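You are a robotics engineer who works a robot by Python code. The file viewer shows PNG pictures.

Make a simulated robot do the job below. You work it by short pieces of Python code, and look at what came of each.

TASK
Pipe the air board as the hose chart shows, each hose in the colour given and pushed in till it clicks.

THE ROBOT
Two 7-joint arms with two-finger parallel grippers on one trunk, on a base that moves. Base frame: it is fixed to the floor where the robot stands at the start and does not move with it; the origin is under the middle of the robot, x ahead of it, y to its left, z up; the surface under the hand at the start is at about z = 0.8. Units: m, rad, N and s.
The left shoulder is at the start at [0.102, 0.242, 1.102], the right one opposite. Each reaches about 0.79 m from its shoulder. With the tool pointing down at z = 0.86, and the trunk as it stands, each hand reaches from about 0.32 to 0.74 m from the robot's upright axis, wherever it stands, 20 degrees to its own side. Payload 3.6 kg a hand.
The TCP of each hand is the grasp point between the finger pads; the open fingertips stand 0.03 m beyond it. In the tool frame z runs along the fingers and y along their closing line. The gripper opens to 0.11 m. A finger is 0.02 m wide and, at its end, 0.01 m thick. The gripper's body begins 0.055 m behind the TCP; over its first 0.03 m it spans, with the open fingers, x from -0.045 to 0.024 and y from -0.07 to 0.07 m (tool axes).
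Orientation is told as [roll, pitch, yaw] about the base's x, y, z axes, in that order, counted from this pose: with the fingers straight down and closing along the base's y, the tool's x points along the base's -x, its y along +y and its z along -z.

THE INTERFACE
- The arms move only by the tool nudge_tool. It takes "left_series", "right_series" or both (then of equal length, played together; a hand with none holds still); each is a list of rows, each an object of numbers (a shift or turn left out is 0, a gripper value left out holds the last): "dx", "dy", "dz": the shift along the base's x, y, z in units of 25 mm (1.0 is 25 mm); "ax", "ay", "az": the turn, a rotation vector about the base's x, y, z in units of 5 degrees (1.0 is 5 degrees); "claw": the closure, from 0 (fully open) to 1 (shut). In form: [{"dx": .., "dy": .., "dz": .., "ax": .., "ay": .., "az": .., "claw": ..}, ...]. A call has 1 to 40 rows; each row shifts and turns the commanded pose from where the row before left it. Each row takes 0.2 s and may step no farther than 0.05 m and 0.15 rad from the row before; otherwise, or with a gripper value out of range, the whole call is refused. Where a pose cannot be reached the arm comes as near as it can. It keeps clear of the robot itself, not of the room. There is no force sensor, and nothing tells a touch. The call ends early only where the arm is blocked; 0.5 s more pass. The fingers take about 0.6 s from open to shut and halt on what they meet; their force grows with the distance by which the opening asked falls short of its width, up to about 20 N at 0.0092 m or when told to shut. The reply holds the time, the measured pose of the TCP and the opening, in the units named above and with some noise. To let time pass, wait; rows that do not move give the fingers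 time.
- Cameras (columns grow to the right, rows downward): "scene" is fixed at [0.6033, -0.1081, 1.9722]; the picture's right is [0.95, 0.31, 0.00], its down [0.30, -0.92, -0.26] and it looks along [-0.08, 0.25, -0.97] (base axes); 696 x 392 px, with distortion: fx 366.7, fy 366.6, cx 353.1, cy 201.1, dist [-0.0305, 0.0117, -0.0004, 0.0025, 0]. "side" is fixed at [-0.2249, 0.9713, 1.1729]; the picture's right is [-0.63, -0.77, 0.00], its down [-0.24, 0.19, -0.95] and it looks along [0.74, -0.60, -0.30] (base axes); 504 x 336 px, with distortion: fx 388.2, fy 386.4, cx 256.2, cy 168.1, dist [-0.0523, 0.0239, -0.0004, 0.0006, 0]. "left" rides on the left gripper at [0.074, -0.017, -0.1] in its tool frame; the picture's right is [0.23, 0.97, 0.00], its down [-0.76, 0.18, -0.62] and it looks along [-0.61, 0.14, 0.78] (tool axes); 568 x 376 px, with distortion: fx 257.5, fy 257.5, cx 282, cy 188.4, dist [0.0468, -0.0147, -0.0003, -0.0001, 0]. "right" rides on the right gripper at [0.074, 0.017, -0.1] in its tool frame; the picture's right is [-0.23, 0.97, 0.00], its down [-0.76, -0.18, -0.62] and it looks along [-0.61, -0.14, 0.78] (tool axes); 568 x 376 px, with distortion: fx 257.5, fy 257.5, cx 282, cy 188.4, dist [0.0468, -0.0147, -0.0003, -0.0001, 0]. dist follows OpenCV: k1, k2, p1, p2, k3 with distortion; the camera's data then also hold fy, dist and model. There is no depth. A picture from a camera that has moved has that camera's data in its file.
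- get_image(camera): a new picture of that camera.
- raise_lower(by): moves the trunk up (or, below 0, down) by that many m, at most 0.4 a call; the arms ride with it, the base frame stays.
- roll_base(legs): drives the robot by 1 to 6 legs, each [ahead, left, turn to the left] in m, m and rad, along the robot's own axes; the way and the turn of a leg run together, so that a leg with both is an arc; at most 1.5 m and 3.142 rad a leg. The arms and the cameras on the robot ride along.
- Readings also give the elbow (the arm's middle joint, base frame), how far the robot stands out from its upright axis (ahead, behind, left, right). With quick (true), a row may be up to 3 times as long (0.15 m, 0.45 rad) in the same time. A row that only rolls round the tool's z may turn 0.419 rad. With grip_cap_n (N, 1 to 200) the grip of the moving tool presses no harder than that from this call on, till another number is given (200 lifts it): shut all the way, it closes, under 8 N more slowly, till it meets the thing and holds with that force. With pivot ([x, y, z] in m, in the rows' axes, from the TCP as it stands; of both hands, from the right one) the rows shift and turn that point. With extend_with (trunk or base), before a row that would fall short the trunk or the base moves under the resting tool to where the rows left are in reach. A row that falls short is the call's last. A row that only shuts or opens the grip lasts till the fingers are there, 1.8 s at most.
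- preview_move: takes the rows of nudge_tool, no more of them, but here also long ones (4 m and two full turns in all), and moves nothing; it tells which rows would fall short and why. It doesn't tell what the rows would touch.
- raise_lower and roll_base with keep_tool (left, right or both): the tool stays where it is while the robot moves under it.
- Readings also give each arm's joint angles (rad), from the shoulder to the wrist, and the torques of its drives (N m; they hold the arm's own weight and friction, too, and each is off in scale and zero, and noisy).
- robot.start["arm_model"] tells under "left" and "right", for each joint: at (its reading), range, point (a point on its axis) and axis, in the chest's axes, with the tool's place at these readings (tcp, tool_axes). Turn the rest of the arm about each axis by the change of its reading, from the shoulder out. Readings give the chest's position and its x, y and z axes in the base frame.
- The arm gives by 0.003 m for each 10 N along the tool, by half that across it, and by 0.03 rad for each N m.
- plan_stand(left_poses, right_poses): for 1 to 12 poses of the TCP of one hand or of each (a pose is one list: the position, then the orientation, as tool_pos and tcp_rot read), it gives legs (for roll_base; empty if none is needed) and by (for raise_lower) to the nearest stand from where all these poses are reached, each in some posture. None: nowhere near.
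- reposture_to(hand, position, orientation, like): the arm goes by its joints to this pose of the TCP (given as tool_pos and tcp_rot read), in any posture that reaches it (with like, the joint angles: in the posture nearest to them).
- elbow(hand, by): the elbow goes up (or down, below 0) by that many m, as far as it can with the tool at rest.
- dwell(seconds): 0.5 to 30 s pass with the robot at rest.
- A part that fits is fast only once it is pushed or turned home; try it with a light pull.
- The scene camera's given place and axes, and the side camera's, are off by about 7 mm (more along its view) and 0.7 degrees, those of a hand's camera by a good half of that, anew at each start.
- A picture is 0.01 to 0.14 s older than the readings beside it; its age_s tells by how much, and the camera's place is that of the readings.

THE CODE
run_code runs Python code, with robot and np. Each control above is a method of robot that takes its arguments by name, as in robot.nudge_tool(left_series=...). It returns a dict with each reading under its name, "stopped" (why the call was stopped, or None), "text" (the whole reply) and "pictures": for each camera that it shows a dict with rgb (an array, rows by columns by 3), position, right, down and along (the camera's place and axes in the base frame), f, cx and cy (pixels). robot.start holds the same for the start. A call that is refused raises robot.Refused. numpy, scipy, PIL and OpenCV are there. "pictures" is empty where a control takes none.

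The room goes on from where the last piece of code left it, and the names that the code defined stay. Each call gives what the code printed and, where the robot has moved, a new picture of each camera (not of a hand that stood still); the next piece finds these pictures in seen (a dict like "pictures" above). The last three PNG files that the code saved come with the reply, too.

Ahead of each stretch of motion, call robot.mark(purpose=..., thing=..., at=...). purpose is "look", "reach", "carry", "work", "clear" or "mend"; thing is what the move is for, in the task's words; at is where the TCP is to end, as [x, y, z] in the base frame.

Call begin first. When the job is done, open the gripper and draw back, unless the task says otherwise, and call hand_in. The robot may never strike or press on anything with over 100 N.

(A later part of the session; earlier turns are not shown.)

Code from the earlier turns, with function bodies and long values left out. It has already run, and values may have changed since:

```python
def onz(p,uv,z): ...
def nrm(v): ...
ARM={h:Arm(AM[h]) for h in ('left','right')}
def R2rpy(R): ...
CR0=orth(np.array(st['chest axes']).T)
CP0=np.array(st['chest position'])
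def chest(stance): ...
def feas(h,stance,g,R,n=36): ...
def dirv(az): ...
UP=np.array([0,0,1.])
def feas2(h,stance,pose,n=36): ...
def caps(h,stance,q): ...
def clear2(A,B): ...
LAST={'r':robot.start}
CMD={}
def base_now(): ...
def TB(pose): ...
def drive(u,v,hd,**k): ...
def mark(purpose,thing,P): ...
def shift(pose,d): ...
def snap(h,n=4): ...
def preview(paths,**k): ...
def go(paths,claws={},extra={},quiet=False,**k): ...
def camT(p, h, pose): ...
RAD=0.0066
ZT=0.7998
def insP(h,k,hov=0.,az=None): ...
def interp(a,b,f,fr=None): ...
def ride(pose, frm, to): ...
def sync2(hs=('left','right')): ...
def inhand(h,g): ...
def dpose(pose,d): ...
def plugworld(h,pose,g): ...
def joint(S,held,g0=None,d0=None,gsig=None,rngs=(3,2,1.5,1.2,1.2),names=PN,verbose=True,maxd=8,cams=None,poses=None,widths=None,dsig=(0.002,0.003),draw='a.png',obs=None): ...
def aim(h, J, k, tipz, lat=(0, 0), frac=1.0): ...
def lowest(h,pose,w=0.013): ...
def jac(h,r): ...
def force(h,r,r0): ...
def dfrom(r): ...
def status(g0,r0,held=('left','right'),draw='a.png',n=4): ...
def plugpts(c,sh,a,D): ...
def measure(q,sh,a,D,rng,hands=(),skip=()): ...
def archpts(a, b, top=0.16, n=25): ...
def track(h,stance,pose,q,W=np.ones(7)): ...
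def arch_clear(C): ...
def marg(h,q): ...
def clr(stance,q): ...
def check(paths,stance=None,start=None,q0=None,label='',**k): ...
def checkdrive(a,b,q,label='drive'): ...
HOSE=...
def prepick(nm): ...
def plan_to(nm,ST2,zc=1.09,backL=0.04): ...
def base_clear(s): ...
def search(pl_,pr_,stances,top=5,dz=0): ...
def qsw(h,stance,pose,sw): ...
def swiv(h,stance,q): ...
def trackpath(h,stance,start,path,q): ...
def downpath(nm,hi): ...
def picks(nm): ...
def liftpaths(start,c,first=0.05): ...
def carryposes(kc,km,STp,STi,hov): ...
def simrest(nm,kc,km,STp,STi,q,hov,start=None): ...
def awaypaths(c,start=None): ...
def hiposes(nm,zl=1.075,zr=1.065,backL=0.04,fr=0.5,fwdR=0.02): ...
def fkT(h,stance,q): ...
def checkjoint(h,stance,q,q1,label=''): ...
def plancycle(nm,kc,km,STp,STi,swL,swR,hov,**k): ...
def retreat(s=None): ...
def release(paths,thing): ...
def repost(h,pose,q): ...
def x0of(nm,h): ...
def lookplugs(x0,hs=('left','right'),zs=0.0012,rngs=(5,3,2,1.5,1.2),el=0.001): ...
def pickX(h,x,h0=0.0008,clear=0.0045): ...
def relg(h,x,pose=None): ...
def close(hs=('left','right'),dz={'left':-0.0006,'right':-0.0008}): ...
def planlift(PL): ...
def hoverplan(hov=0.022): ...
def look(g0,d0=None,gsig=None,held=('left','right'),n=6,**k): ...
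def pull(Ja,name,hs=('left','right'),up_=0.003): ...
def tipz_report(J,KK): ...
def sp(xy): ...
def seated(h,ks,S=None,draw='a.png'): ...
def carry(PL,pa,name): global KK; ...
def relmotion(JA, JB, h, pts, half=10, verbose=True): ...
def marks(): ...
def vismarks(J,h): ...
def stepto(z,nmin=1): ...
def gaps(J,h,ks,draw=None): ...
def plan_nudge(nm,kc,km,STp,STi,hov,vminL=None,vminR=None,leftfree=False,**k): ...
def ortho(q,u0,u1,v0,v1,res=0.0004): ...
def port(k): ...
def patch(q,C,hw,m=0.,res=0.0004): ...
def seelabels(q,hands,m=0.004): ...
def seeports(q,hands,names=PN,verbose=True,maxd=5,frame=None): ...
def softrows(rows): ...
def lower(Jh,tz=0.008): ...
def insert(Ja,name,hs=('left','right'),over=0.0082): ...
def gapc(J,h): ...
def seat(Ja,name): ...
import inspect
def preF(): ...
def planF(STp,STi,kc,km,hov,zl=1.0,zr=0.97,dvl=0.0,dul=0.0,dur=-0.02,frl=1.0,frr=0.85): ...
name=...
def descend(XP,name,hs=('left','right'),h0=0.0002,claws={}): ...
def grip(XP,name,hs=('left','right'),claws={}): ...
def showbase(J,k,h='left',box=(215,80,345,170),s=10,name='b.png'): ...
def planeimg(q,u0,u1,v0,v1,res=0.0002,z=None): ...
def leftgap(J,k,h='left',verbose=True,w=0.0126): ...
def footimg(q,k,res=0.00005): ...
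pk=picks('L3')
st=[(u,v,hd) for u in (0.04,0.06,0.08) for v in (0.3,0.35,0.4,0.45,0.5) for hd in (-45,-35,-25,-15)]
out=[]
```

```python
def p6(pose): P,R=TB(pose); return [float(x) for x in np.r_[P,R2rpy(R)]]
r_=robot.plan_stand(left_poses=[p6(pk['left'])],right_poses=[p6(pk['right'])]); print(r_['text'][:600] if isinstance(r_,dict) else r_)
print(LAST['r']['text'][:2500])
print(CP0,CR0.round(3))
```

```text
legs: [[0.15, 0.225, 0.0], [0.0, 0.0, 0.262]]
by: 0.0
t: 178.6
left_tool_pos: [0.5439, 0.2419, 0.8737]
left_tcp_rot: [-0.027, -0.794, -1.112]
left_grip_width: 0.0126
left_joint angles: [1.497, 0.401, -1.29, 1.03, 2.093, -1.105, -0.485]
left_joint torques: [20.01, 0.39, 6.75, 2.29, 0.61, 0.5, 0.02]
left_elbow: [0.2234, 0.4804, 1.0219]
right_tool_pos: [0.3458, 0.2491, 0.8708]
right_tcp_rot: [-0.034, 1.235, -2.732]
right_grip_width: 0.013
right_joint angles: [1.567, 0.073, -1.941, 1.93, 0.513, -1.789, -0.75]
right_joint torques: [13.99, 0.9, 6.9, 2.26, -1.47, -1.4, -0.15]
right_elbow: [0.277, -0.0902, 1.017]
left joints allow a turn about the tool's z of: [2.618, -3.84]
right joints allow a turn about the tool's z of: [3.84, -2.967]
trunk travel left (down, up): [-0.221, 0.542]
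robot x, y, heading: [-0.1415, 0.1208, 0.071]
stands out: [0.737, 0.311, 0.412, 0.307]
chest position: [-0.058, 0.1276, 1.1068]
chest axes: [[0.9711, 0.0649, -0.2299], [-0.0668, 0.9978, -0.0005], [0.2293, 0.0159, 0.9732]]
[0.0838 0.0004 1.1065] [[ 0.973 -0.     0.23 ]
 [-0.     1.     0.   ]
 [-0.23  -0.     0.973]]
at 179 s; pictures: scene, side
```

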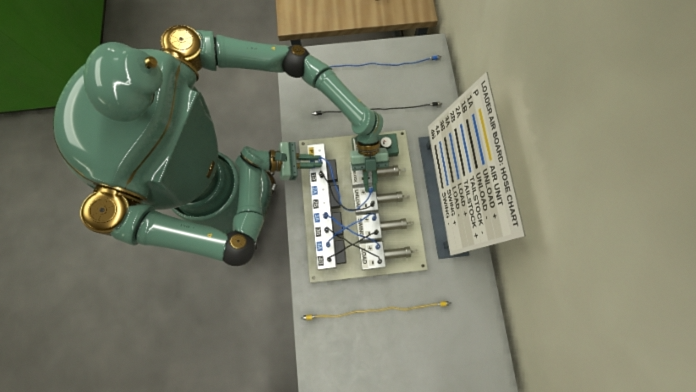

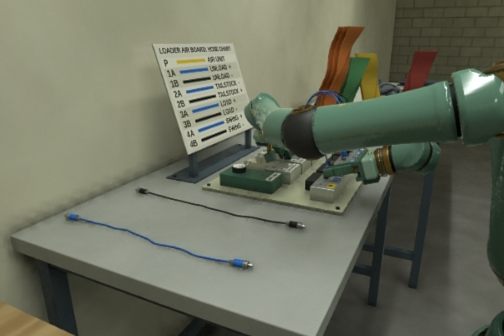

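```python
out=[]
for u in (0.05,0.065,0.08):
  for v in (0.3,0.33,0.36,0.39,0.42,0.45):
    for hd in (-18,-14,-10,-6,-2,2):
        s_=(u,v,hd)
        if base_clear(s_)<0.03: continue
        L=[x for x in feas2('left',s_,pk['left'],18) if x[1][5]<0 and x[1][0]>0.4 and x[0]>0.6]; R=[x for x in feas2('right',s_,pk['right'],24) if x[1][5]<0 and x[1][0]>0.4]
        if L and R:
            a=max(L,key=lambda x:x[2]); b_=max(R,key=lambda x:x[2]); out.append((round(float(min(a[1][3]-0.45,b_[2])),2),s_,round(float(base_clear(s_)),3),float(a[1][3].round(2)),round(float(b_[2]),2),b_[1].round(2)))
out.sort(key=lambda x:-x[0])
for x in out[:14]: print(x)
```

```text
(0.19, (0.08, 0.36, -2), 0.038, 0.67, 0.19, array([ 1.56, -0.21, -1.58,  1.18,  2.33, -2.01, -1.23]))
(0.15, (0.065, 0.39, -6), 0.038, 0.6, 0.16, array([ 1.57, -0.24, -1.57,  1.12,  2.35, -2.05, -1.31]))
(0.12, (0.05, 0.45, -14), 0.036, 0.63, 0.12, array([ 1.57, -0.29, -1.57,  1.04,  2.36, -2.12, -1.44]))
(0.07, (0.08, 0.3, 2), 0.07, 0.59, 0.07, array([ 1.57, -0.33, -1.57,  0.98,  2.33, -1.99, -1.26]))
(0.07, (0.08, 0.33, -2), 0.053, 0.76, 0.07, array([ 1.56, -0.33, -1.58,  1.02,  2.33, -2.01, -1.27]))
(0.07, (0.08, 0.36, -6), 0.038, 0.87, 0.07, array([ 1.56, -0.33, -1.58,  1.06,  2.34, -2.04, -1.29]))
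(0.05, (0.065, 0.33, -2), 0.066, 0.55, 0.05, array([ 1.57, -0.35, -1.57,  0.93,  2.34, -2.03, -1.33]))
(0.05, (0.065, 0.36, -6), 0.051, 0.71, 0.05, array([ 1.56, -0.35, -1.58,  0.97,  2.34, -2.05, -1.35]))
(0.05, (0.065, 0.39, -10), 0.038, 0.82, 0.05, array([ 1.56, -0.36, -1.58,  0.99,  2.35, -2.08, -1.38]))
(0.04, (0.05, 0.42, -10), 0.043, 0.49, 0.13, array([ 1.57, -0.27, -1.57,  1.04,  2.36, -2.09, -1.4 ]))
(0.03, (0.08, 0.33, 2), 0.053, 0.48, 0.19, array([ 1.57, -0.21, -1.57,  1.15,  2.33, -1.98, -1.21]))
(0.01, (0.05, 0.36, -6), 0.064, 0.48, 0.01, array([ 1.57, -0.39, -1.57,  0.86,  2.35, -2.07, -1.41]))
(0.01, (0.05, 0.39, -10), 0.052, 0.65, 0.01, array([ 1.57, -0.39, -1.57,  0.88,  2.35, -2.09, -1.44]))
(0.0, (0.05, 0.42, -14), 0.043, 0.76, 0.0, array([ 1.56, -0.4 , -1.58,  0.89,  2.35, -2.12, -1.48]))
at 179 s; pictures: none, as the robot has not moved
```

```python
PL=plan_nudge('L3','T-','2A',(0.08,0.36,-2.5),(-0.08,0.088,-21),0.2,vminL=0.10,zl=0.985,zr=0.97,fr=0.6,backL=0.05)
preview(PL['away'])
```

```text
{'left': array([0.643, 0.1  , 0.985]), 'right': array([0.362, 0.138, 0.97 ])}
away 19 rows; arms,chart,archL,archR,torso,mL,mR [0.028 0.126 0.001 0.008 0.007 0.714 0.209] at [18  0  0  0  4  2 18] end [0.028 0.143 0.027 0.078 0.094 0.963 0.209]
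drive [0.028 0.111 0.027 0.046 0.094 0.963 0.209]
down 8 rows; arms,chart,archL,archR,torso,mL,mR [-0.035  0.21   0.407  0.072  0.1    0.526  0.143] at [7 5 5 7 0 7 7] end [-0.035  0.211  0.413  0.072  0.13   0.526  0.143]
[91, -67] {'left': array([ 1.5635,  0.125 , -1.5908,  0.6985,  1.0337, -0.9859, -1.819 ]), 'right': array([ 1.3432, -0.2585, -1.2842,  1.167 ,  2.2275, -2.3865, -1.0252])}
lift 20 rows; arms,chart,archL,archR,torso,mL,mR [-0.029  0.211  0.414 -0.005  0.045  0.492  0.144] at [ 0  0  0 19 18 19  0] end [ 0.101  0.353  0.509 -0.005  0.045  0.492  0.434]
drive [ 0.101  0.158  0.05  -0.024  0.045  0.492  0.434]
ins 6 rows; arms,chart,archL,archR,torso,mL,mR [0.101 0.122 0.023 0.021 0.047 0.521 0.43 ] at [1 5 1 2 0 0 0] end [0.101 0.122 0.036 0.028 0.076 0.728 0.549]
ins sw [72, -84] [ 1.37  0.75 -1.14  1.32  2.13 -1.22 -0.52] [ 1.3   0.15 -1.7   1.92  0.35 -1.73 -1.08]
19 rows every row is in reach
at 179 s; pictures: scene, side
```

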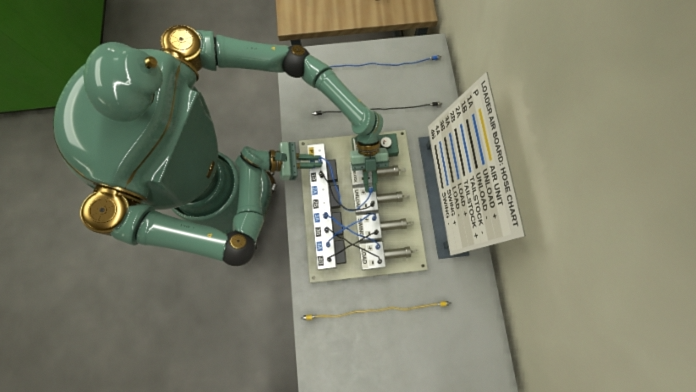

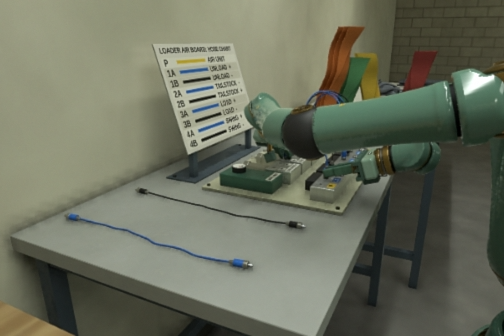

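```python
def scan(pk,sts,top=10,mq4=0.45,mR=0.06):
    out=[]
    for s_ in sts:
        if base_clear(s_)<0.03: continue
        L=[x for x in feas2('left',s_,pk['left'],24) if x[1][5]<0 and x[1][0]>0.4 and x[0]>0.6 and x[2]>0.15 and x[1][3]>mq4]
        if not L: continue
        R=[x for x in feas2('right',s_,pk['right'],24) if x[1][5]<0 and x[1][0]>0.4 and x[2]>mR]
        best=None
        for a in L:
            for b_ in R:
                c=clear2(caps('left',s_,a[1]),caps('right',s_,b_[1]))
                if best is None or c>best[0]: best=(round(float(c),3),s_,round(float(base_clear(s_)),3),round(np.degrees(a[0])),float(a[1][3].round(2)),round(np.degrees(b_[0])),round(float(b_[2]),2))
        if best: out.append(best)
    out.sort(key=lambda x:-x[0])
    for x in out[:top]: print(x)
scan(pk,[(u,v,hd) for u in (0.048,0.065,0.08) for v in (0.36,0.4,0.45,0.5,0.54,0.58,0.62,0.66) for hd in range(-34,0,2)])
print('L4 ref'); scan(picks('L4'),[(0.025,0.55,-20)]); print('L1 ref'); scan(picks('L1'),[(0.05,0.355,-22.4)])
print('L2'); scan(picks('L2'),[(u,v,hd) for u in (0.05,0.08) for v in (0.25,0.3,0.35,0.4) for hd in range(-34,-10,4)],top=6)
```

```text
(0.018, (0.065, 0.66, -34), 0.035, 90, 0.57, -135, 0.07)
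(0.009, (0.048, 0.62, -32), 0.04, 90, 0.59, -105, 0.07)
(0.007, (0.048, 0.58, -28), 0.033, 90, 0.65, -105, 0.09)
(0.002, (0.048, 0.54, -24), 0.032, 90, 0.69, -105, 0.09)
(-0.004, (0.048, 0.58, -26), 0.033, 90, 0.51, -60, 0.1)
(-0.006, (0.048, 0.5, -20), 0.032, 90, 0.69, -75, 0.09)
(-0.008, (0.048, 0.54, -22), 0.032, 90, 0.55, -120, 0.12)
(-0.016, (0.048, 0.5, -18), 0.032, 90, 0.56, -120, 0.11)
(-0.018, (0.065, 0.4, -10), 0.035, 90, 0.79, -105, 0.07)
(-0.02, (0.08, 0.36, -6), 0.038, 90, 0.87, -75, 0.06)
L4 ref
(0.083, (0.025, 0.55, -20), 0.055, 75, 1.11, -135, 0.21)
L1 ref
(0.071, (0.05, 0.355, -22.4), 0.067, 90, 1.08, -75, 0.34)
L2
(0.052, (0.08, 0.35, -30), 0.042, 90, 1.35, -60, 0.06)
(0.048, (0.08, 0.35, -26), 0.042, 90, 1.25, -135, 0.08)
(0.042, (0.08, 0.3, -22), 0.07, 90, 1.29, -60, 0.11)
(0.042, (0.08, 0.35, -22), 0.042, 90, 1.13, -60, 0.14)
(0.038, (0.05, 0.4, -30), 0.049, 90, 1.0, -120, 0.12)
(0.036, (0.08, 0.3, -18), 0.07, 90, 1.18, -60, 0.2)
at 179 s; pictures: none, as the robot has not moved
```

```python
STp=(0.08,0.36,-2.5); pre=prepick('L3'); pk=picks('L3')
for swR in (-70,-90,-110):
    qr=qsw('right',STp,pk['right'],swR); Cr=caps('right',STp,qr); print('swR',swR,qr.round(2),'elbow',Cr[0][1].round(3),'wrist',Cr[1][1].round(3),'arch',round(arch_clear(Cr),3))
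ql0=qsw('left',STp,pk['left'],90); Cl=caps('left',STp,ql0); print(ql0.round(2),Cl[0][0].round(3),Cl[0][1].round(3),Cl[1][1].round(3))
qr=qsw('right',STp,pk['right'],-90); Cr=caps('right',STp,qr); qr2=trackpath('right',STp,pk['right'],[pre['right']],qr); Cr2=caps('right',STp,qr2)
cL=carryposes('T-','2A',STp,(-0.08,0.088,-21),0.2); print({h:cL[h][0].round(3) for h in ARM})
for d in [(-0.02,0.04,0.06),(-0.03,0.06,0.06),(-0.03,0.08,0.08),(-0.05,0.08,0.08),(-0.04,0.1,0.08),(-0.05,0.06,0.12)]:
    for fr in (0,0.15,0.3):
        w=interp(shift(pk['left'],d),cL['left'],0,fr); ql=trackpath('left',STp,pk['left'],[w],ql0); Cl=caps('left',STp,ql); print(d,fr,round(clear2(Cl,Cr),3),round(clear2(Cl,Cr2),3),ql.round(2))
```

```text
swR -70 [ 1.37 -0.25 -1.33  1.17  2.24 -2.33 -1.06] elbow [0.448 0.207 0.986] wrist [0.553 0.476 1.011] arch 0.071
swR -90 [ 1.56 -0.23 -1.58  1.17  2.33 -2.01 -1.24] elbow [0.465 0.201 1.031] wrist [0.553 0.476 1.011] arch 0.077
swR -110 [ 1.75 -0.25 -1.83  1.17  2.49 -1.74 -1.42] elbow [0.471 0.207 1.079] wrist [0.553 0.476 1.011] arch 0.102
[ 1.56  0.12 -1.57  0.7   1.02 -0.99 -1.82] [0.193 0.597 1.102] [0.497 0.594 1.026] [0.741 0.451 0.964]
{'left': array([0.735, 0.529, 1.076]), 'right': array([0.583, 0.43 , 1.067])}
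(-0.02, 0.04, 0.06) 0 0.009 0.011 [ 1.64  0.37 -1.54  1.08  1.1  -1.19 -1.72]
(-0.02, 0.04, 0.06) 0.15 0.016 0.012 [ 1.64  0.31 -1.44  0.93  1.31 -1.28 -1.63]
(-0.02, 0.04, 0.06) 0.3 0.02 0.011 [ 1.64  0.24 -1.32  0.73  1.49 -1.36 -1.56]
(-0.03, 0.06, 0.06) 0 0.02 0.023 [ 1.64  0.45 -1.55  1.18  1.09 -1.21 -1.7 ]
(-0.03, 0.06, 0.06) 0.15 0.03 0.027 [ 1.63  0.39 -1.44  1.04  1.31 -1.3  -1.6 ]
(-0.03, 0.06, 0.06) 0.3 0.039 0.032 [ 1.63  0.34 -1.34  0.87  1.5  -1.38 -1.51]
(-0.03, 0.08, 0.08) 0 0.037 0.033 [ 1.67  0.5  -1.53  1.22  1.14 -1.22 -1.73]
(-0.03, 0.08, 0.08) 0.15 0.049 0.04 [ 1.66  0.45 -1.43  1.07  1.35 -1.33 -1.62]
(-0.03, 0.08, 0.08) 0.3 0.058 0.047 [ 1.66  0.39 -1.33  0.9   1.54 -1.41 -1.52]
(-0.05, 0.08, 0.08) 0 0.029 0.026 [ 1.67  0.56 -1.54  1.35  1.13 -1.28 -1.65]
(-0.05, 0.08, 0.08) 0.15 0.046 0.037 [ 1.66  0.51 -1.45  1.22  1.35 -1.37 -1.53]
(-0.05, 0.08, 0.08) 0.3 0.061 0.05 [ 1.65  0.47 -1.35  1.07  1.54 -1.44 -1.41]
(-0.04, 0.1, 0.08) 0 0.046 0.043 [ 1.67  0.57 -1.54  1.3   1.14 -1.23 -1.73]
(-0.04, 0.1, 0.08) 0.15 0.061 0.053 [ 1.66  0.52 -1.44  1.16  1.36 -1.33 -1.61]
(-0.04, 0.1, 0.08) 0.3 0.073 0.063 [ 1.65  0.47 -1.34  1.    1.56 -1.42 -1.5 ]
(-0.05, 0.06, 0.12) 0 0.032 0.013 [ 1.73  0.52 -1.51  1.35  1.21 -1.38 -1.64]
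(-0.05, 0.06, 0.12) 0.15 0.049 0.027 [ 1.72  0.47 -1.42  1.21  1.41 -1.47 -1.5 ]
(-0.05, 0.06, 0.12) 0.3 0.063 0.04 [ 1.72  0.42 -1.34  1.06  1.6  -1.54 -1.36]
at 179 s; pictures: none, as the robot has not moved
```

```python
def planseq(STp,STi,hov,fr=0.6,wait=(0.0,-0.08),zr=0.97,zl=0.985,vminL=0.11,backL=0.05,dL=(-0.05,0.08,0.08),frL=0.3,cR=(0,0,0),verbose=True):
    nm='L3'; kc,km='T-','2A'; b=base_now(); hi=hiposes(nm,zl=zl,zr=zr,fr=fr,backL=backL,fwdR=0.0); pre=prepick(nm); pk=picks(nm); rt=retreat()
    hi['right']=shift(hi['right'],(wait[0],wait[1],0)); c={h:ride(hi[h],STp,b) for h in ARM}
    if c['left'][0][1]<vminL: c['left']=shift(c['left'],(0,vminL-c['left'][0][1],0))
    hi={h:ride(c[h],b,STp) for h in ARM}; print({h:c[h][0].round(3) for h in ARM},{h:hi[h][0].round(3) for h in ARM})
    away={'left':[rt['left'][0],interp(shift(CMD['left'],(0.01,0.07,0.075)),c['left'],0.0,0.12),c['left']],
          'right':[rt['right'][0],interp(shift(CMD['right'],(-0.06,0,0.05)),c['right'],0,0.12),c['right']]}
    sw=lambda q,s:[round(swiv(h,s,q[h])) for h in ARM]
    q=check(away,label='away'); print(sw(q,b)); checkdrive(b,STp,q)
    q=check({'left':[interp(hi['left'],pre['left'],0.5),pre['left'],pk['left']]},stance=STp,start=hi,q0=q,label='downL')
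    cc=carryposes(kc,km,STp,STi,hov); cc['right']=shift(cc['right'],cR); wL=interp(shift(pk['left'],dL),cc['left'],0,frL)
    s={'left':pk['left'],'right':hi['right']}
    q=check({'left':[shift(pk['left'],(-0.012,0.006,0.035)),wL,wL],'right':[interp(hi['right'],pre['right'],0.15),interp(hi['right'],pre['right'],0.6),pre['right']]},stance=STp,start=s,q0=q,label='liftL/downR')
    q=check({'right':[pk['right']]},stance=STp,start={'left':wL,'right':pre['right']},q0=q,label='pickR'); print(sw(q,STp))
    s={'left':wL,'right':pk['right']}; lp=liftpaths(s,cc); lp['left']=[interp(wL,cc['left'],0.15),interp(wL,cc['left'],0.6),cc['left']]
    q=check(lp,stance=STp,start=s,q0=q,label='lift'); print(sw(q,STp),[caps('right',STp,q['right'])[i][1].round(3) for i in (0,1)]); checkdrive(STp,STi,q)
    q=check({'left':[insP('left',kc,0)],'right':[insP('right',km,0)]},stance=STi,start={h:ride(cc[h],STp,STi) for h in ARM},q0=q,label='ins'); print(sw(q,STi))
    return dict(nm=nm,kc=kc,km=km,STp=STp,STi=STi,hov=hov,hi=hi,c=c,pre=pre,away=away,dL=dL,frL=frL)
for fr,wait in [(0.6,(0,-0.08)),(1.0,(0,-0.1)),(1.0,(0.0,-0.14)),(0.3,(0,-0.08))]:
    print('==',fr,wait); PL=planseq((0.08,0.36,-2.5),(-0.08,0.088,-21),0.22,fr=fr,wait=wait)
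```

```text
== 0.6 (0, -0.08)
{'left': array([0.643, 0.11 , 0.985]), 'right': array([0.319, 0.068, 0.97 ])} {'left': array([0.784, 0.527, 0.985]), 'right': array([0.489, 0.387, 0.97 ])}
away 19 rows; arms,chart,archL,archR,torso,mL,mR [0.088 0.126 0.001 0.008 0.011 0.714 0.313] at [0 0 0 0 5 2 5] end [0.1   0.143 0.034 0.106 0.068 0.938 0.47 ]
[89, -92]
drive [0.1   0.115 0.034 0.033 0.068 0.938 0.47 ]
downL 6 rows; arms,chart,archL,archR,torso,mL,mR [0.057 0.21  0.407 0.042 0.068 0.527 0.47 ] at [5 4 3 0 0 5 0] end [0.057 0.211 0.413 0.042 0.068 0.527 0.47 ]
liftL/downR 9 rows; arms,chart,archL,archR,torso,mL,mR [0.051 0.214 0.415 0.039 0.077 0.588 0.163] at [8 0 0 1 0 0 8] end [0.051 0.309 0.508 0.079 0.14  0.868 0.163]
pickR 2 rows; arms,chart,archL,archR,torso,mL,mR [0.054 0.309 0.508 0.07  0.134 0.868 0.154] at [0 0 0 1 1 0 1] end [0.062 0.309 0.508 0.07  0.134 0.868 0.154]
[80, -71]
lift 15 rows; arms,chart,archL,archR,torso,mL,mR [0.06  0.312 0.512 0.009 0.044 0.434 0.153] at [ 1  0 14 14 14 14  0] end [0.101 0.355 0.512 0.009 0.044 0.434 0.444]
[70, -81] [array([0.481, 0.109, 1.052]), array([0.414, 0.372, 1.152])]
drive [ 0.101  0.164  0.065 -0.006  0.044  0.434  0.444]
ins 7 rows; arms,chart,archL,archR,torso,mL,mR [0.101 0.122 0.023 0.021 0.045 0.461 0.429] at [6 6 2 2 0 0 1] end [0.101 0.122 0.036 0.028 0.076 0.692 0.543]
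[75, -87]
== 1.0 (0, -0.1)
{'left': array([0.643, 0.11 , 0.985]), 'right': array([0.312, 0.049, 0.97 ])} {'left': array([0.784, 0.527, 0.985]), 'right': array([0.489, 0.367, 0.97 ])}
away 19 rows; arms,chart,archL,archR,torso,mL,mR [0.062 0.126 0.001 0.008 0.021 0.714 0.136] at [18  0  0  0  2  2 18] end [0.062 0.143 0.034 0.047 0.16  0.938 0.136]
[89, -95]
drive [0.062 0.115 0.034 0.025 0.16  0.938 0.136]
downL 6 rows; arms,chart,archL,archR,torso,mL,mR [0.054 0.21  0.407 0.054 0.16  0.527 0.136] at [5 4 3 0 0 5 0] end [0.054 0.211 0.413 0.054 0.16  0.527 0.136]
liftL/downR 8 rows; arms,chart,archL,archR,torso,mL,mR [0.051 0.214 0.415 0.053 0.142 0.59  0.157] at [7 0 0 0 7 0 0] end [0.051 0.309 0.508 0.086 0.142 0.868 0.18 ]
pickR 2 rows; arms,chart,archL,archR,torso,mL,mR [0.054 0.309 0.508 0.073 0.141 0.868 0.172] at [0 0 0 1 1 0 1] end [0.062 0.309 0.508 0.073 0.141 0.868 0.172]
[80, -85]
lift 15 rows; arms,chart,archL,archR,torso,mL,mR [0.06  0.312 0.512 0.052 0.044 0.434 0.171] at [ 1  0 14 14 14 14  0] end [0.101 0.355 0.512 0.052 0.044 0.434 0.444]
[70, -97] [array([0.484, 0.094, 1.116]), array([0.414, 0.372, 1.152])]
drive [0.101 0.164 0.065 0.046 0.044 0.434 0.444]
ins 7 rows; arms,chart,archL,archR,torso,mL,mR [0.101 0.122 0.023 0.021 0.045 0.461 0.429] at [6 6 2 2 0 0 1] end [0.101 0.122 0.036 0.028 0.076 0.692 0.505]
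[75, -98]
== 1.0 (0.0, -0.14)
{'left': array([0.643, 0.11 , 0.985]), 'right': array([0.3  , 0.011, 0.97 ])} {'left': array([0.784, 0.527, 0.985]), 'right': array([0.489, 0.327, 0.97 ])}
away 19 rows; arms,chart,archL,archR,torso,mL,mR [0.088 0.126 0.001 0.008 0.021 0.714 0.124] at [ 0  0  0  0  2  2 18] end [0.095 0.143 0.034 0.068 0.161 0.938 0.124]
[89, -96]
drive [0.095 0.115 0.034 0.017 0.161 0.938 0.124]
downL 6 rows; arms,chart,archL,archR,torso,mL,mR [0.089 0.21  0.407 0.046 0.161 0.527 0.124] at [5 4 3 0 0 5 0] end [0.089 0.211 0.413 0.046 0.161 0.527 0.124]
liftL/downR 8 rows; arms,chart,archL,archR,torso,mL,mR [0.051 0.214 0.415 0.041 0.142 0.592 0.147] at [7 0 0 1 7 0 0] end [0.051 0.309 0.508 0.088 0.142 0.868 0.181]
pickR 2 rows; arms,chart,archL,archR,torso,mL,mR [0.054 0.309 0.508 0.074 0.142 0.868 0.173] at [0 0 0 1 1 0 1] end [0.062 0.309 0.508 0.074 0.142 0.868 0.173]
[80, -87]
lift 15 rows; arms,chart,archL,archR,torso,mL,mR [0.06  0.312 0.512 0.058 0.044 0.434 0.172] at [ 1  0 14 14 14 14  0] end [0.101 0.355 0.512 0.058 0.044 0.434 0.444]
[70, -99] [array([0.484, 0.093, 1.124]), array([0.414, 0.372, 1.152])]
drive [0.101 0.164 0.065 0.053 0.044 0.434 0.444]
ins 7 rows; arms,chart,archL,archR,torso,mL,mR [0.101 0.122 0.023 0.021 0.045 0.461 0.429] at [6 6 2 2 0 0 1] end [0.101 0.122 0.036 0.028 0.076 0.692 0.498]
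[75, -100]
== 0.3 (0, -0.08)
{'left': array([0.643, 0.11 , 0.985]), 'right': array([0.319, 0.068, 0.97 ])} {'left': array([0.784, 0.527, 0.985]), 'right': array([0.489, 0.387, 0.97 ])}
away 19 rows; arms,chart,archL,archR,torso,mL,mR [ 0.088  0.126  0.001  0.008 -0.006  0.714  0.   ] at [ 0  0  0  0 14  2 12] end [ 0.14   0.143  0.034  0.1   -0.005  0.938  0.109]
[89, -93]
drive [ 0.14   0.115  0.034  0.016 -0.005  0.938  0.109]
downL 6 rows; arms,chart,archL,archR,torso,mL,mR [ 0.059  0.21   0.407  0.035 -0.005  0.527  0.109] at [5 4 3 0 0 5 0] end [ 0.059  0.211  0.413  0.035 -0.005  0.527  0.109]
liftL/downR 11 rows; arms,chart,archL,archR,torso,mL,mR [0.051 0.213 0.415 0.025 0.003 0.571 0.115] at [10  0  0  2  0  0 10] end [0.051 0.309 0.508 0.08  0.129 0.868 0.115]
pickR 2 rows; arms,chart,archL,archR,torso,mL,mR [0.054 0.309 0.508 0.08  0.109 0.868 0.084] at [0 0 0 0 1 0 1] end [0.062 0.309 0.508 0.085 0.109 0.868 0.084]
[80, -50]
lift 15 rows; arms,chart,archL,archR,torso,mL,mR [0.06  0.312 0.512 0.006 0.044 0.434 0.   ] at [ 1  0 14 14 14 14  9] end [0.101 0.355 0.512 0.006 0.044 0.434 0.372]
[70, -65] [array([0.465, 0.137, 0.992]), array([0.414, 0.372, 1.152])]
drive [ 0.101  0.164  0.065 -0.026  0.044  0.434  0.372]
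ins 7 rows; arms,chart,archL,archR,torso,mL,mR [0.101 0.122 0.023 0.021 0.045 0.461 0.397] at [0 6 2 2 0 0 0] end [0.101 0.122 0.036 0.028 0.076 0.692 0.558]
[75, -75]
at 179 s; pictures: none, as the robot has not moved
```

```python
PL=planseq((0.08,0.36,-2.5),(-0.08,0.088,-21),0.21,fr=0.95,wait=(0,-0.10),zr=0.98)
preview(PL['away'])
```

```text
{'left': array([0.643, 0.11 , 0.985]), 'right': array([0.312, 0.049, 0.98 ])} {'left': array([0.784, 0.527, 0.985]), 'right': array([0.489, 0.367, 0.98 ])}
away 19 rows; arms,chart,archL,archR,torso,mL,mR [0.074 0.126 0.001 0.008 0.02  0.714 0.187] at [18  0  0  0  3  2 18] end [0.074 0.143 0.034 0.064 0.152 0.938 0.187]
[89, -95]
drive [0.074 0.115 0.034 0.043 0.152 0.938 0.187]
downL 6 rows; arms,chart,archL,archR,torso,mL,mR [0.06  0.21  0.407 0.058 0.152 0.527 0.187] at [5 4 3 0 0 5 0] end [0.06  0.211 0.413 0.058 0.152 0.527 0.187]
liftL/downR 8 rows; arms,chart,archL,archR,torso,mL,mR [0.051 0.214 0.415 0.055 0.142 0.59  0.179] at [7 0 0 1 7 0 7] end [0.051 0.309 0.508 0.085 0.142 0.868 0.179]
pickR 2 rows; arms,chart,archL,archR,torso,mL,mR [0.054 0.309 0.508 0.073 0.141 0.868 0.171] at [0 0 0 1 1 0 1] end [0.062 0.309 0.508 0.073 0.141 0.868 0.171]
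[80, -84]
lift 15 rows; arms,chart,archL,archR,torso,mL,mR [0.059 0.312 0.51  0.042 0.044 0.45  0.17 ] at [ 1  0 14 14 14 14  0] end [0.101 0.354 0.51  0.042 0.044 0.45  0.439]
[70, -96] [array([0.485, 0.094, 1.104]), array([0.414, 0.372, 1.142])]
drive [0.101 0.161 0.057 0.035 0.044 0.45  0.439]
ins 7 rows; arms,chart,archL,archR,torso,mL,mR [0.101 0.122 0.023 0.021 0.045 0.475 0.43 ] at [6 6 2 2 0 0 1] end [0.101 0.122 0.036 0.028 0.076 0.693 0.509]
[75, -97]
19 rows every row is in reach
at 179 s; pictures: scene, side
```

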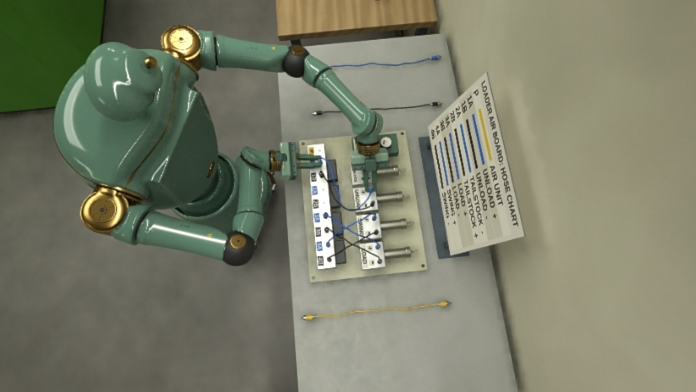

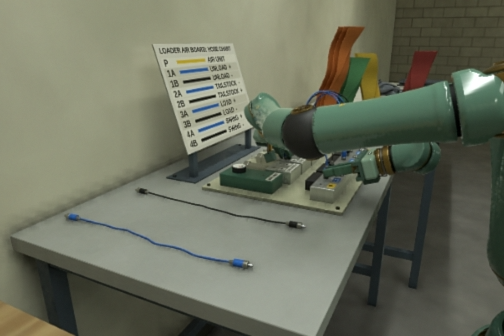

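```python
r=release(PL['away'],name)
if not r['stopped'] and 'short' not in r['text']:
    q={h:np.array(r[h+'_joint angles']) for h in ARM}; checkdrive(base_now(),PL['STp'],q)
    S6={c:snap(c,6) for c in ARM}; C6=dict(CMD)
    name='blue hose for 2A to TAILSTOCK -'
    mark('reach',name,PL['pre']['left'][0]); r=drive(*PL['STp']); print(r['stopped']); sync2()
    dpL={'left':[interp(CMD['left'],PL['pre']['left'],0.5),PL['pre']['left']]}
    check({'left':dpL['left']+[picks('L3')['left']]}); preview({'left':dpL['left']+[picks('L3')['left']]})
```

```text
t 183.5 base [ -0.078   0.169 -20.532] chest [-0.0593, 0.127, 1.1076]
  left [0.6428 0.1104 0.9835]  rd-cmd [ 0.   0.4 -1.5] cam-cmd [-0.4 -1.1 -1. ] rot [ 0.05  0.11 -0.22] w 0.0327 q [ 1.78  0.62 -1.5   1.58  1.29 -1.54 -1.51]
  right [0.3111 0.0492 0.981 ]  rd-cmd [-1.3  0.2  1. ] cam-cmd [-0.3 -0.5  0.8] rot [0.24 0.12 0.11] w 0.0332 q [ 1.87  0.11 -1.46  1.63  2.68 -2.17 -1.  ]
drive [0.074 0.114 0.035 0.044 0.151 0.935 0.183]
t 186.4 base [ 0.081  0.363 -2.713] chest [0.0012, 0.3909, 1.108]
  left [0.7853 0.5242 0.9842]  rd-cmd [-1.1 -1.1 -0.7] cam-cmd [0. 0. 0.] rot [0. 0. 0.] w 0.0327 q [ 1.78  0.62 -1.5   1.58  1.29 -1.54 -1.51]
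  right [0.4892 0.3664 0.9813]  rd-cmd [1.6 0.8 0.3] cam-cmd [0. 0. 0.] rot [0. 0. 0.] w 0.0332 q [ 1.88  0.11 -1.46  1.63  2.68 -2.17 -1.  ]
None
 6 rows; arms,chart,archL,archR,torso,mL,mR [0.06  0.21  0.407 0.064 0.151 0.535 0.185] at [5 4 3 0 0 5 0] end [0.06  0.211 0.414 0.064 0.151 0.535 0.185]
6 rows every row is in reach
at 186 s; pictures: scene, right, left, side
```

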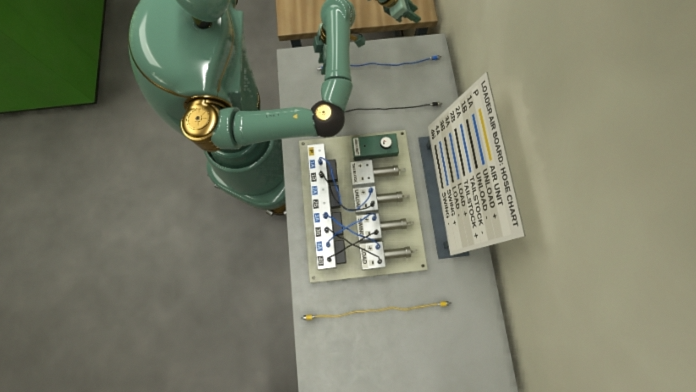

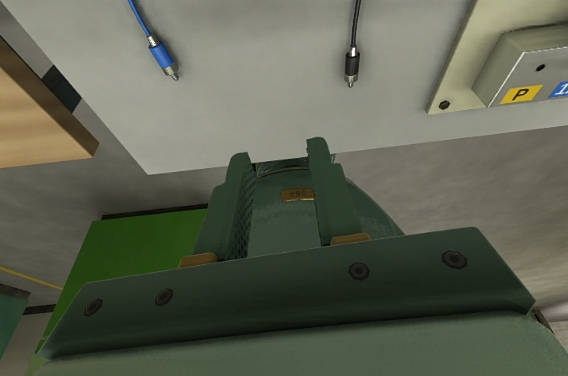

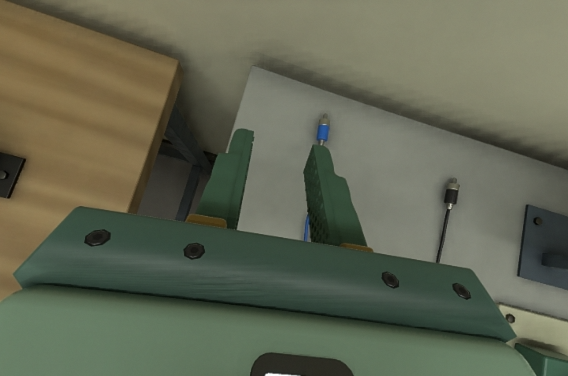

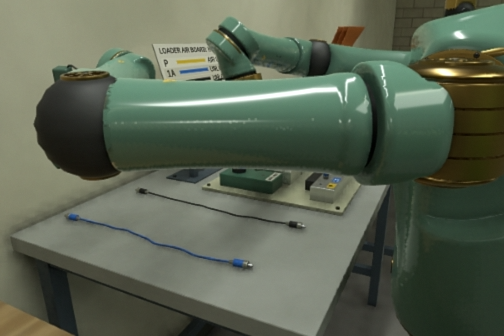

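```python
X3=lookplugs({h:x0of('L3',h) for h in ARM},zs=0.0005)
import shutil; shutil.copy('a.png','b.png')
X2_=lookplugs({h:x0of('L2',h) for h in ARM},zs=0.0005); shutil.copy('a.png','c.png')
def sethose(nm,X): HOSE[nm]=(tuple(X['right'][:2]-0.016*dirv(np.degrees(X['right'][3]))[:2]),np.degrees(X['right'][3]),tuple(X['left'][:2]-0.016*dirv(np.degrees(X['left'][3]))[:2]),np.degrees(X['left'][3])); print(nm,np.round(HOSE[nm][0],4),round(HOSE[nm][1],1),np.round(HOSE[nm][2],4),round(HOSE[nm][3],1))
print(HOSE['L3'],HOSE['L2'])
r=go(dpL)
XP=lookplugs({'left':X3['left']},hs=('left',))
```

```text
left plug [0.9071 0.47   0.8065] [7. 0.] sd [ 0.27  0.31  0.5  17.76  1.  ] (np.float64(5.548871065049876), 73)
right plug [0.4645 0.4641 0.8066] [187.8   0. ] sd [0.23 0.24 0.47 7.93 1.  ] (np.float64(7.999300763405016), 84)
left plug [0.8777 0.28   0.8066] [-1.1  0. ] sd [ 0.22  0.49  0.49 14.93  1.  ] (np.float64(13.800767271616712), 77)
right plug [0.4331 0.2866 0.8065] [182.8   0. ] sd [0.29 0.17 0.46 6.28 1.  ] (np.float64(10.922143017632818), 90)
((np.float64(0.4815772786720618), np.float64(0.46623668266463153)), np.float64(187.36108257956084), (np.float64(0.890547026673807), np.float64(0.4663575225994294)), np.float64(5.652023501036832)) ((0.454, 0.2859), 177, (np.float64(0.8589615211283054), np.float64(0.27706547442642177)), np.float64(4.786767862935584))
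t 187.8 base [ 0.081  0.362 -2.713] chest [0.0013, 0.3909, 1.108]
  left [0.8558 0.4631 0.887 ]  rd-cmd [ 0.9  0.2 -2.1] cam-cmd [ 1.   1.5 -2.2] rot [ 0.07  0.14 -0.21] w 0.0327 q [ 1.63  0.27 -1.53  1.02  1.08 -1.23 -1.68]
  right [0.4892 0.3664 0.9813]  rd-cmd [0.8 0.4 0.2] cam-cmd [-0.7 -0.4 -0.1] rot [ 0.01  0.03 -0.04] w 0.0332 q [ 1.88  0.11 -1.46  1.63  2.68 -2.17 -1.  ]
left plug [0.9067 0.4692 0.808 ] [5.9 0. ] sd [ 0.34  0.29  1.05 16.93  1.  ] (np.float64(3.6845537204351064), 72)
at 188 s; pictures: scene, left, side, b.png, c.png, a.png
```

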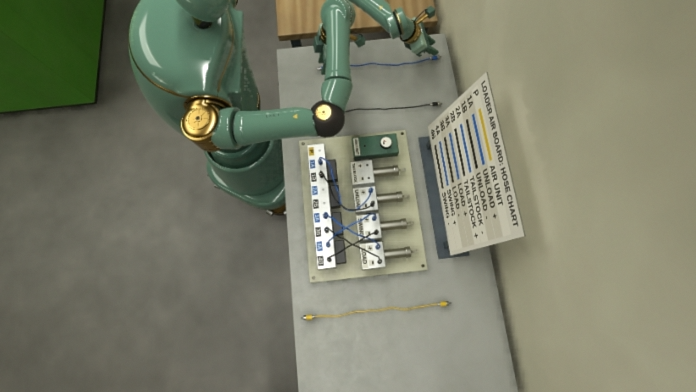

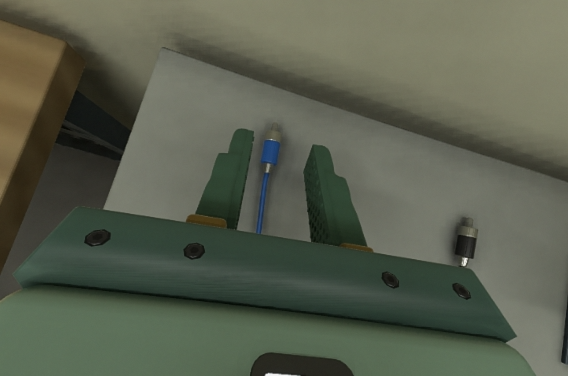

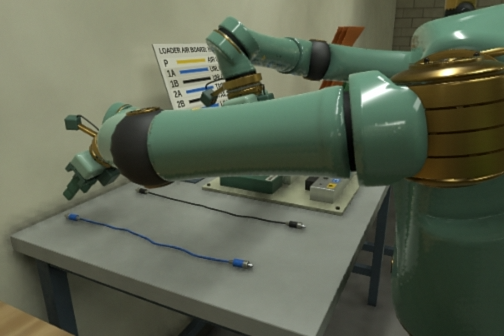

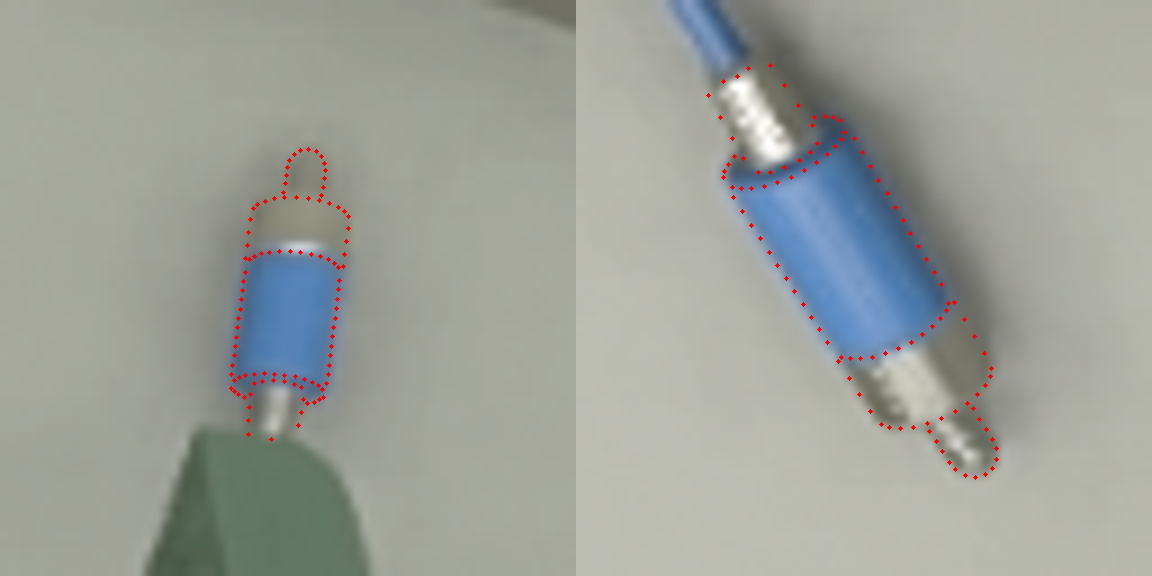

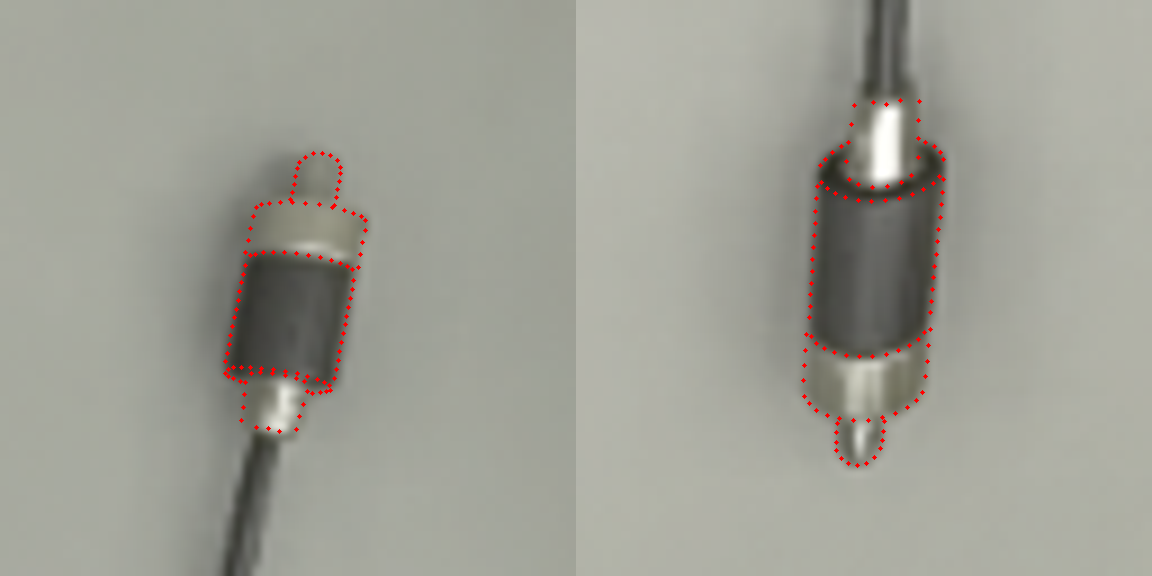

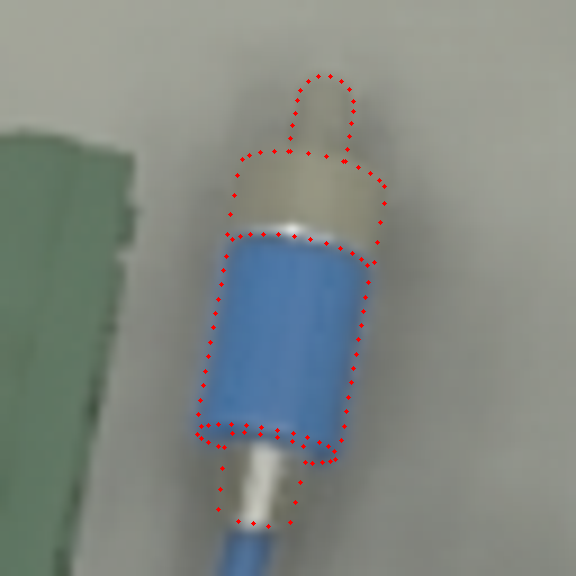

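```python
sethose('L2',X2_); sethose('L3',{'left':XP['left'],'right':X3['right']})
preview({'left':[pickX('left',XP['left'],0.0002)]})
XP2,ok=grip(XP,name,hs=('left',))
b=base_now(); PL['STi']=(-0.08,0.088,-21)
cc=carryposes('T-','2A',b,PL['STi'],PL['hov']); pre=prepick('L3'); pk=picks('L3'); wL=interp(shift(CMD['left'],PL['dL']),cc['left'],0,PL['frL'])
p2={'left':[shift(CMD['left'],(-0.012,0.006,0.035)),wL,wL],'right':[interp(CMD['right'],pre['right'],0.15),interp(CMD['right'],pre['right'],0.6),pre['right']]}
check(p2); preview(p2)
```

```text
L2 [0.4491 0.2874] 182.8 [0.8617 0.2803] -1.1
L3 [0.4804 0.4662] 187.8 [0.8908 0.4676] 5.9
2 rows every row is in reach
t 189.1 base [ 0.081  0.362 -2.713] chest [0.0013, 0.3909, 1.108]
  left [0.8736 0.4655 0.829 ]  rd-cmd [-0.5 -0.4 -0.9] cam-cmd [1.6 0.7 0.5] rot [-0.02  0.05 -0.01] w 0.0327 q [ 1.55  0.15 -1.55  0.73  1.   -1.01 -1.81]
  right [0.4892 0.3664 0.9813]  rd-cmd [0.8 0.4 0.2] cam-cmd [-0.8 -0.5 -0.1] rot [ 0.02  0.04 -0.04] w 0.0332 q [ 1.88  0.11 -1.46  1.63  2.68 -2.17 -1.  ]
left plug [0.9054 0.4699 0.8097] [ 6.6 -0. ] sd [0.2  0.16 0.7  8.54 1.  ] (np.float64(7.2798182116786085), 82)
  in-hand a,n,y [-0.66  2.48 -0.64] [-0.  -0.7]
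t 189.8 base [ 0.081  0.362 -2.713] chest [0.0011, 0.3909, 1.108]
  left [0.8729 0.4648 0.8289]  rd-cmd [-1.1 -1.  -0.4] cam-cmd [-0.6 -0.6  0.2] rot [-0.05  0.18  0.04] w 0.0128 q [ 1.55  0.15 -1.55  0.73  1.   -1.01 -1.81]
  right [0.4891 0.3664 0.9812]  rd-cmd [0.7 0.4 0.1] cam-cmd [-0.9 -0.4 -0.2] rot [ 0.03  0.05 -0.05] w 0.0332 q [ 1.88  0.11 -1.46  1.63  2.68 -2.17 -1.  ]
 8 rows; arms,chart,archL,archR,torso,mL,mR [0.052 0.215 0.415 0.059 0.142 0.602 0.184] at [7 0 0 1 7 0 7] end [0.052 0.31  0.508 0.087 0.142 0.875 0.184]
8 rows every row is in reach
at 190 s; pictures: scene, left, side, a.png
```

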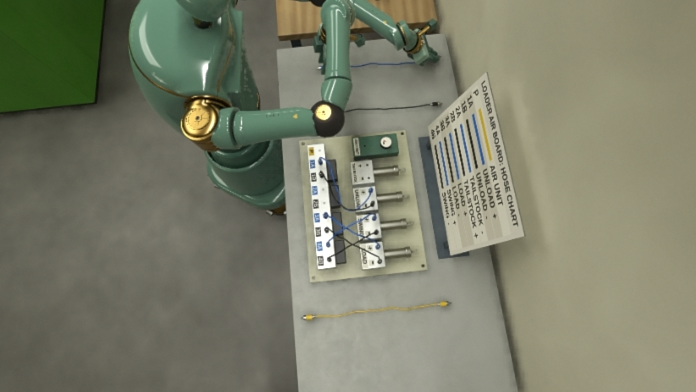

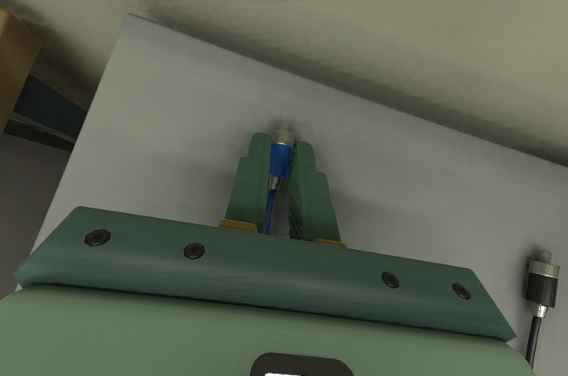

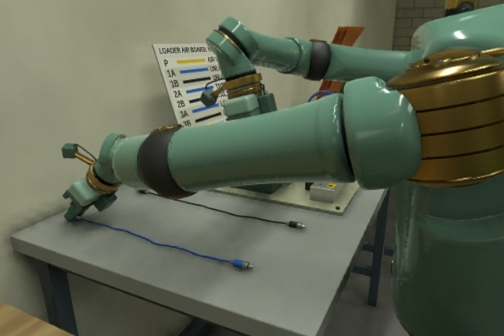

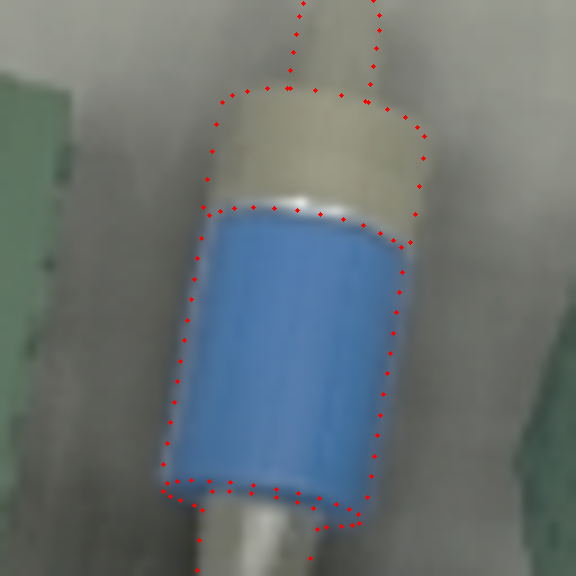

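```python
mark('reach',name,pre['right'][0]); r=go(p2)
XP=lookplugs({'right':X3['right']},hs=('right',),rngs=(8,5,3,2,1.5,1.2),el=0.03)
```

```text
t 192.5 base [ 0.081  0.362 -2.713] chest [0.0012, 0.391, 1.1078]
  left [0.8239 0.5449 0.9083]  rd-cmd [-0.2 -1.  -1. ] cam-cmd [-1.  -0.2 -0.7] rot [ 0.2  -0.09 -0.14] w 0.0128 q [ 1.65  0.48 -1.36  1.1   1.54 -1.45 -1.39]
  right [0.4872 0.4685 0.8924]  rd-cmd [-0.2  1.3 -0. ] cam-cmd [ 0.1  1.3 -0.3] rot [-0.18  0.02 -0.05] w 0.0332 q [ 1.67 -0.24 -1.51  1.2   2.49 -2.13 -1.13]
right plug [0.4628 0.466  0.8063] [191.9  -0.2] sd [ 1.11  0.45  1.19 26.12 28.66] (np.float64(4.97067532102018), 24)
at 193 s; pictures: scene, right, left, side, a.png
```

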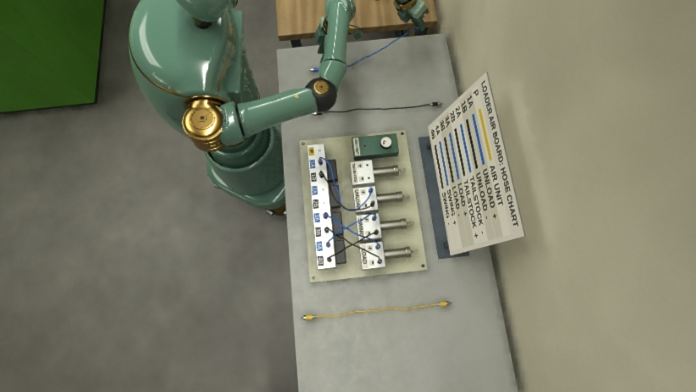

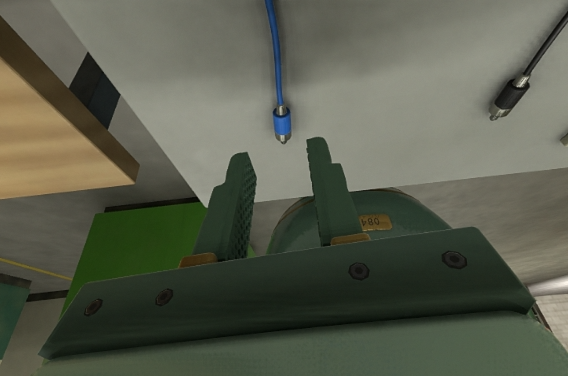

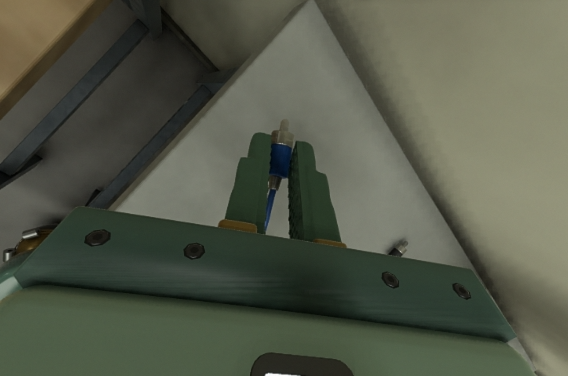

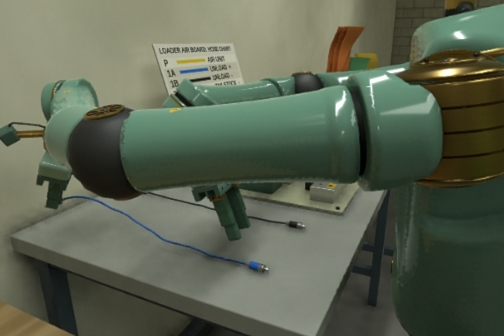

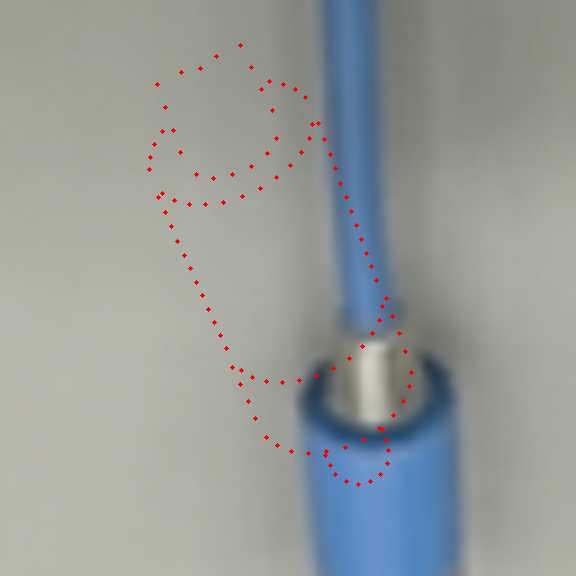

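```python
qr=camT(snap('right',4),'right',CMD['right'])
A=onz(qr,np.array([[284.,141.]]),ZT+RAD)[0]; B=onz(qr,np.array([[281.,107.]]),ZT+RAD)[0]; a=nrm(A-B); print(A,B,np.linalg.norm(A-B))
x0=np.r_[(A-a*0.009)[:2],ZT+RAD,np.arctan2(a[1],a[0]),0]
XP=lookplugs({'right':x0},hs=('right',),el=0.03)
XP=lookplugs({'right':np.r_[XP['right'][:4],0]},hs=('right',),el=0.001)
g=pickX('right',XP['right'],0.0002); check({'right':[shift(g,UP*0.02),g]}); preview({'right':[shift(g,UP*0.02),g]})
```

```text
[0.429  0.462  0.8064] [0.466  0.4615 0.8064] 0.03697437582986905
right plug [0.4374 0.4592 0.8074] [179.9  -1. ] sd [ 0.78  0.11  0.7   6.23 11.89] (np.float64(13.288743680257918), 86)
right plug [0.4368 0.4592 0.8071] [179.9  -0. ] sd [0.64 0.12 0.65 6.58 1.  ] (np.float64(14.110806024351593), 86)
 3 rows; arms,chart,archL,archR,torso,mL,mR [0.064 0.313 0.509 0.052 0.144 0.886 0.213] at [0 0 0 2 0 0 0] end [0.091 0.313 0.509 0.052 0.145 0.886 0.259]
3 rows every row is in reach
at 195 s; pictures: scene, side, a.png
```

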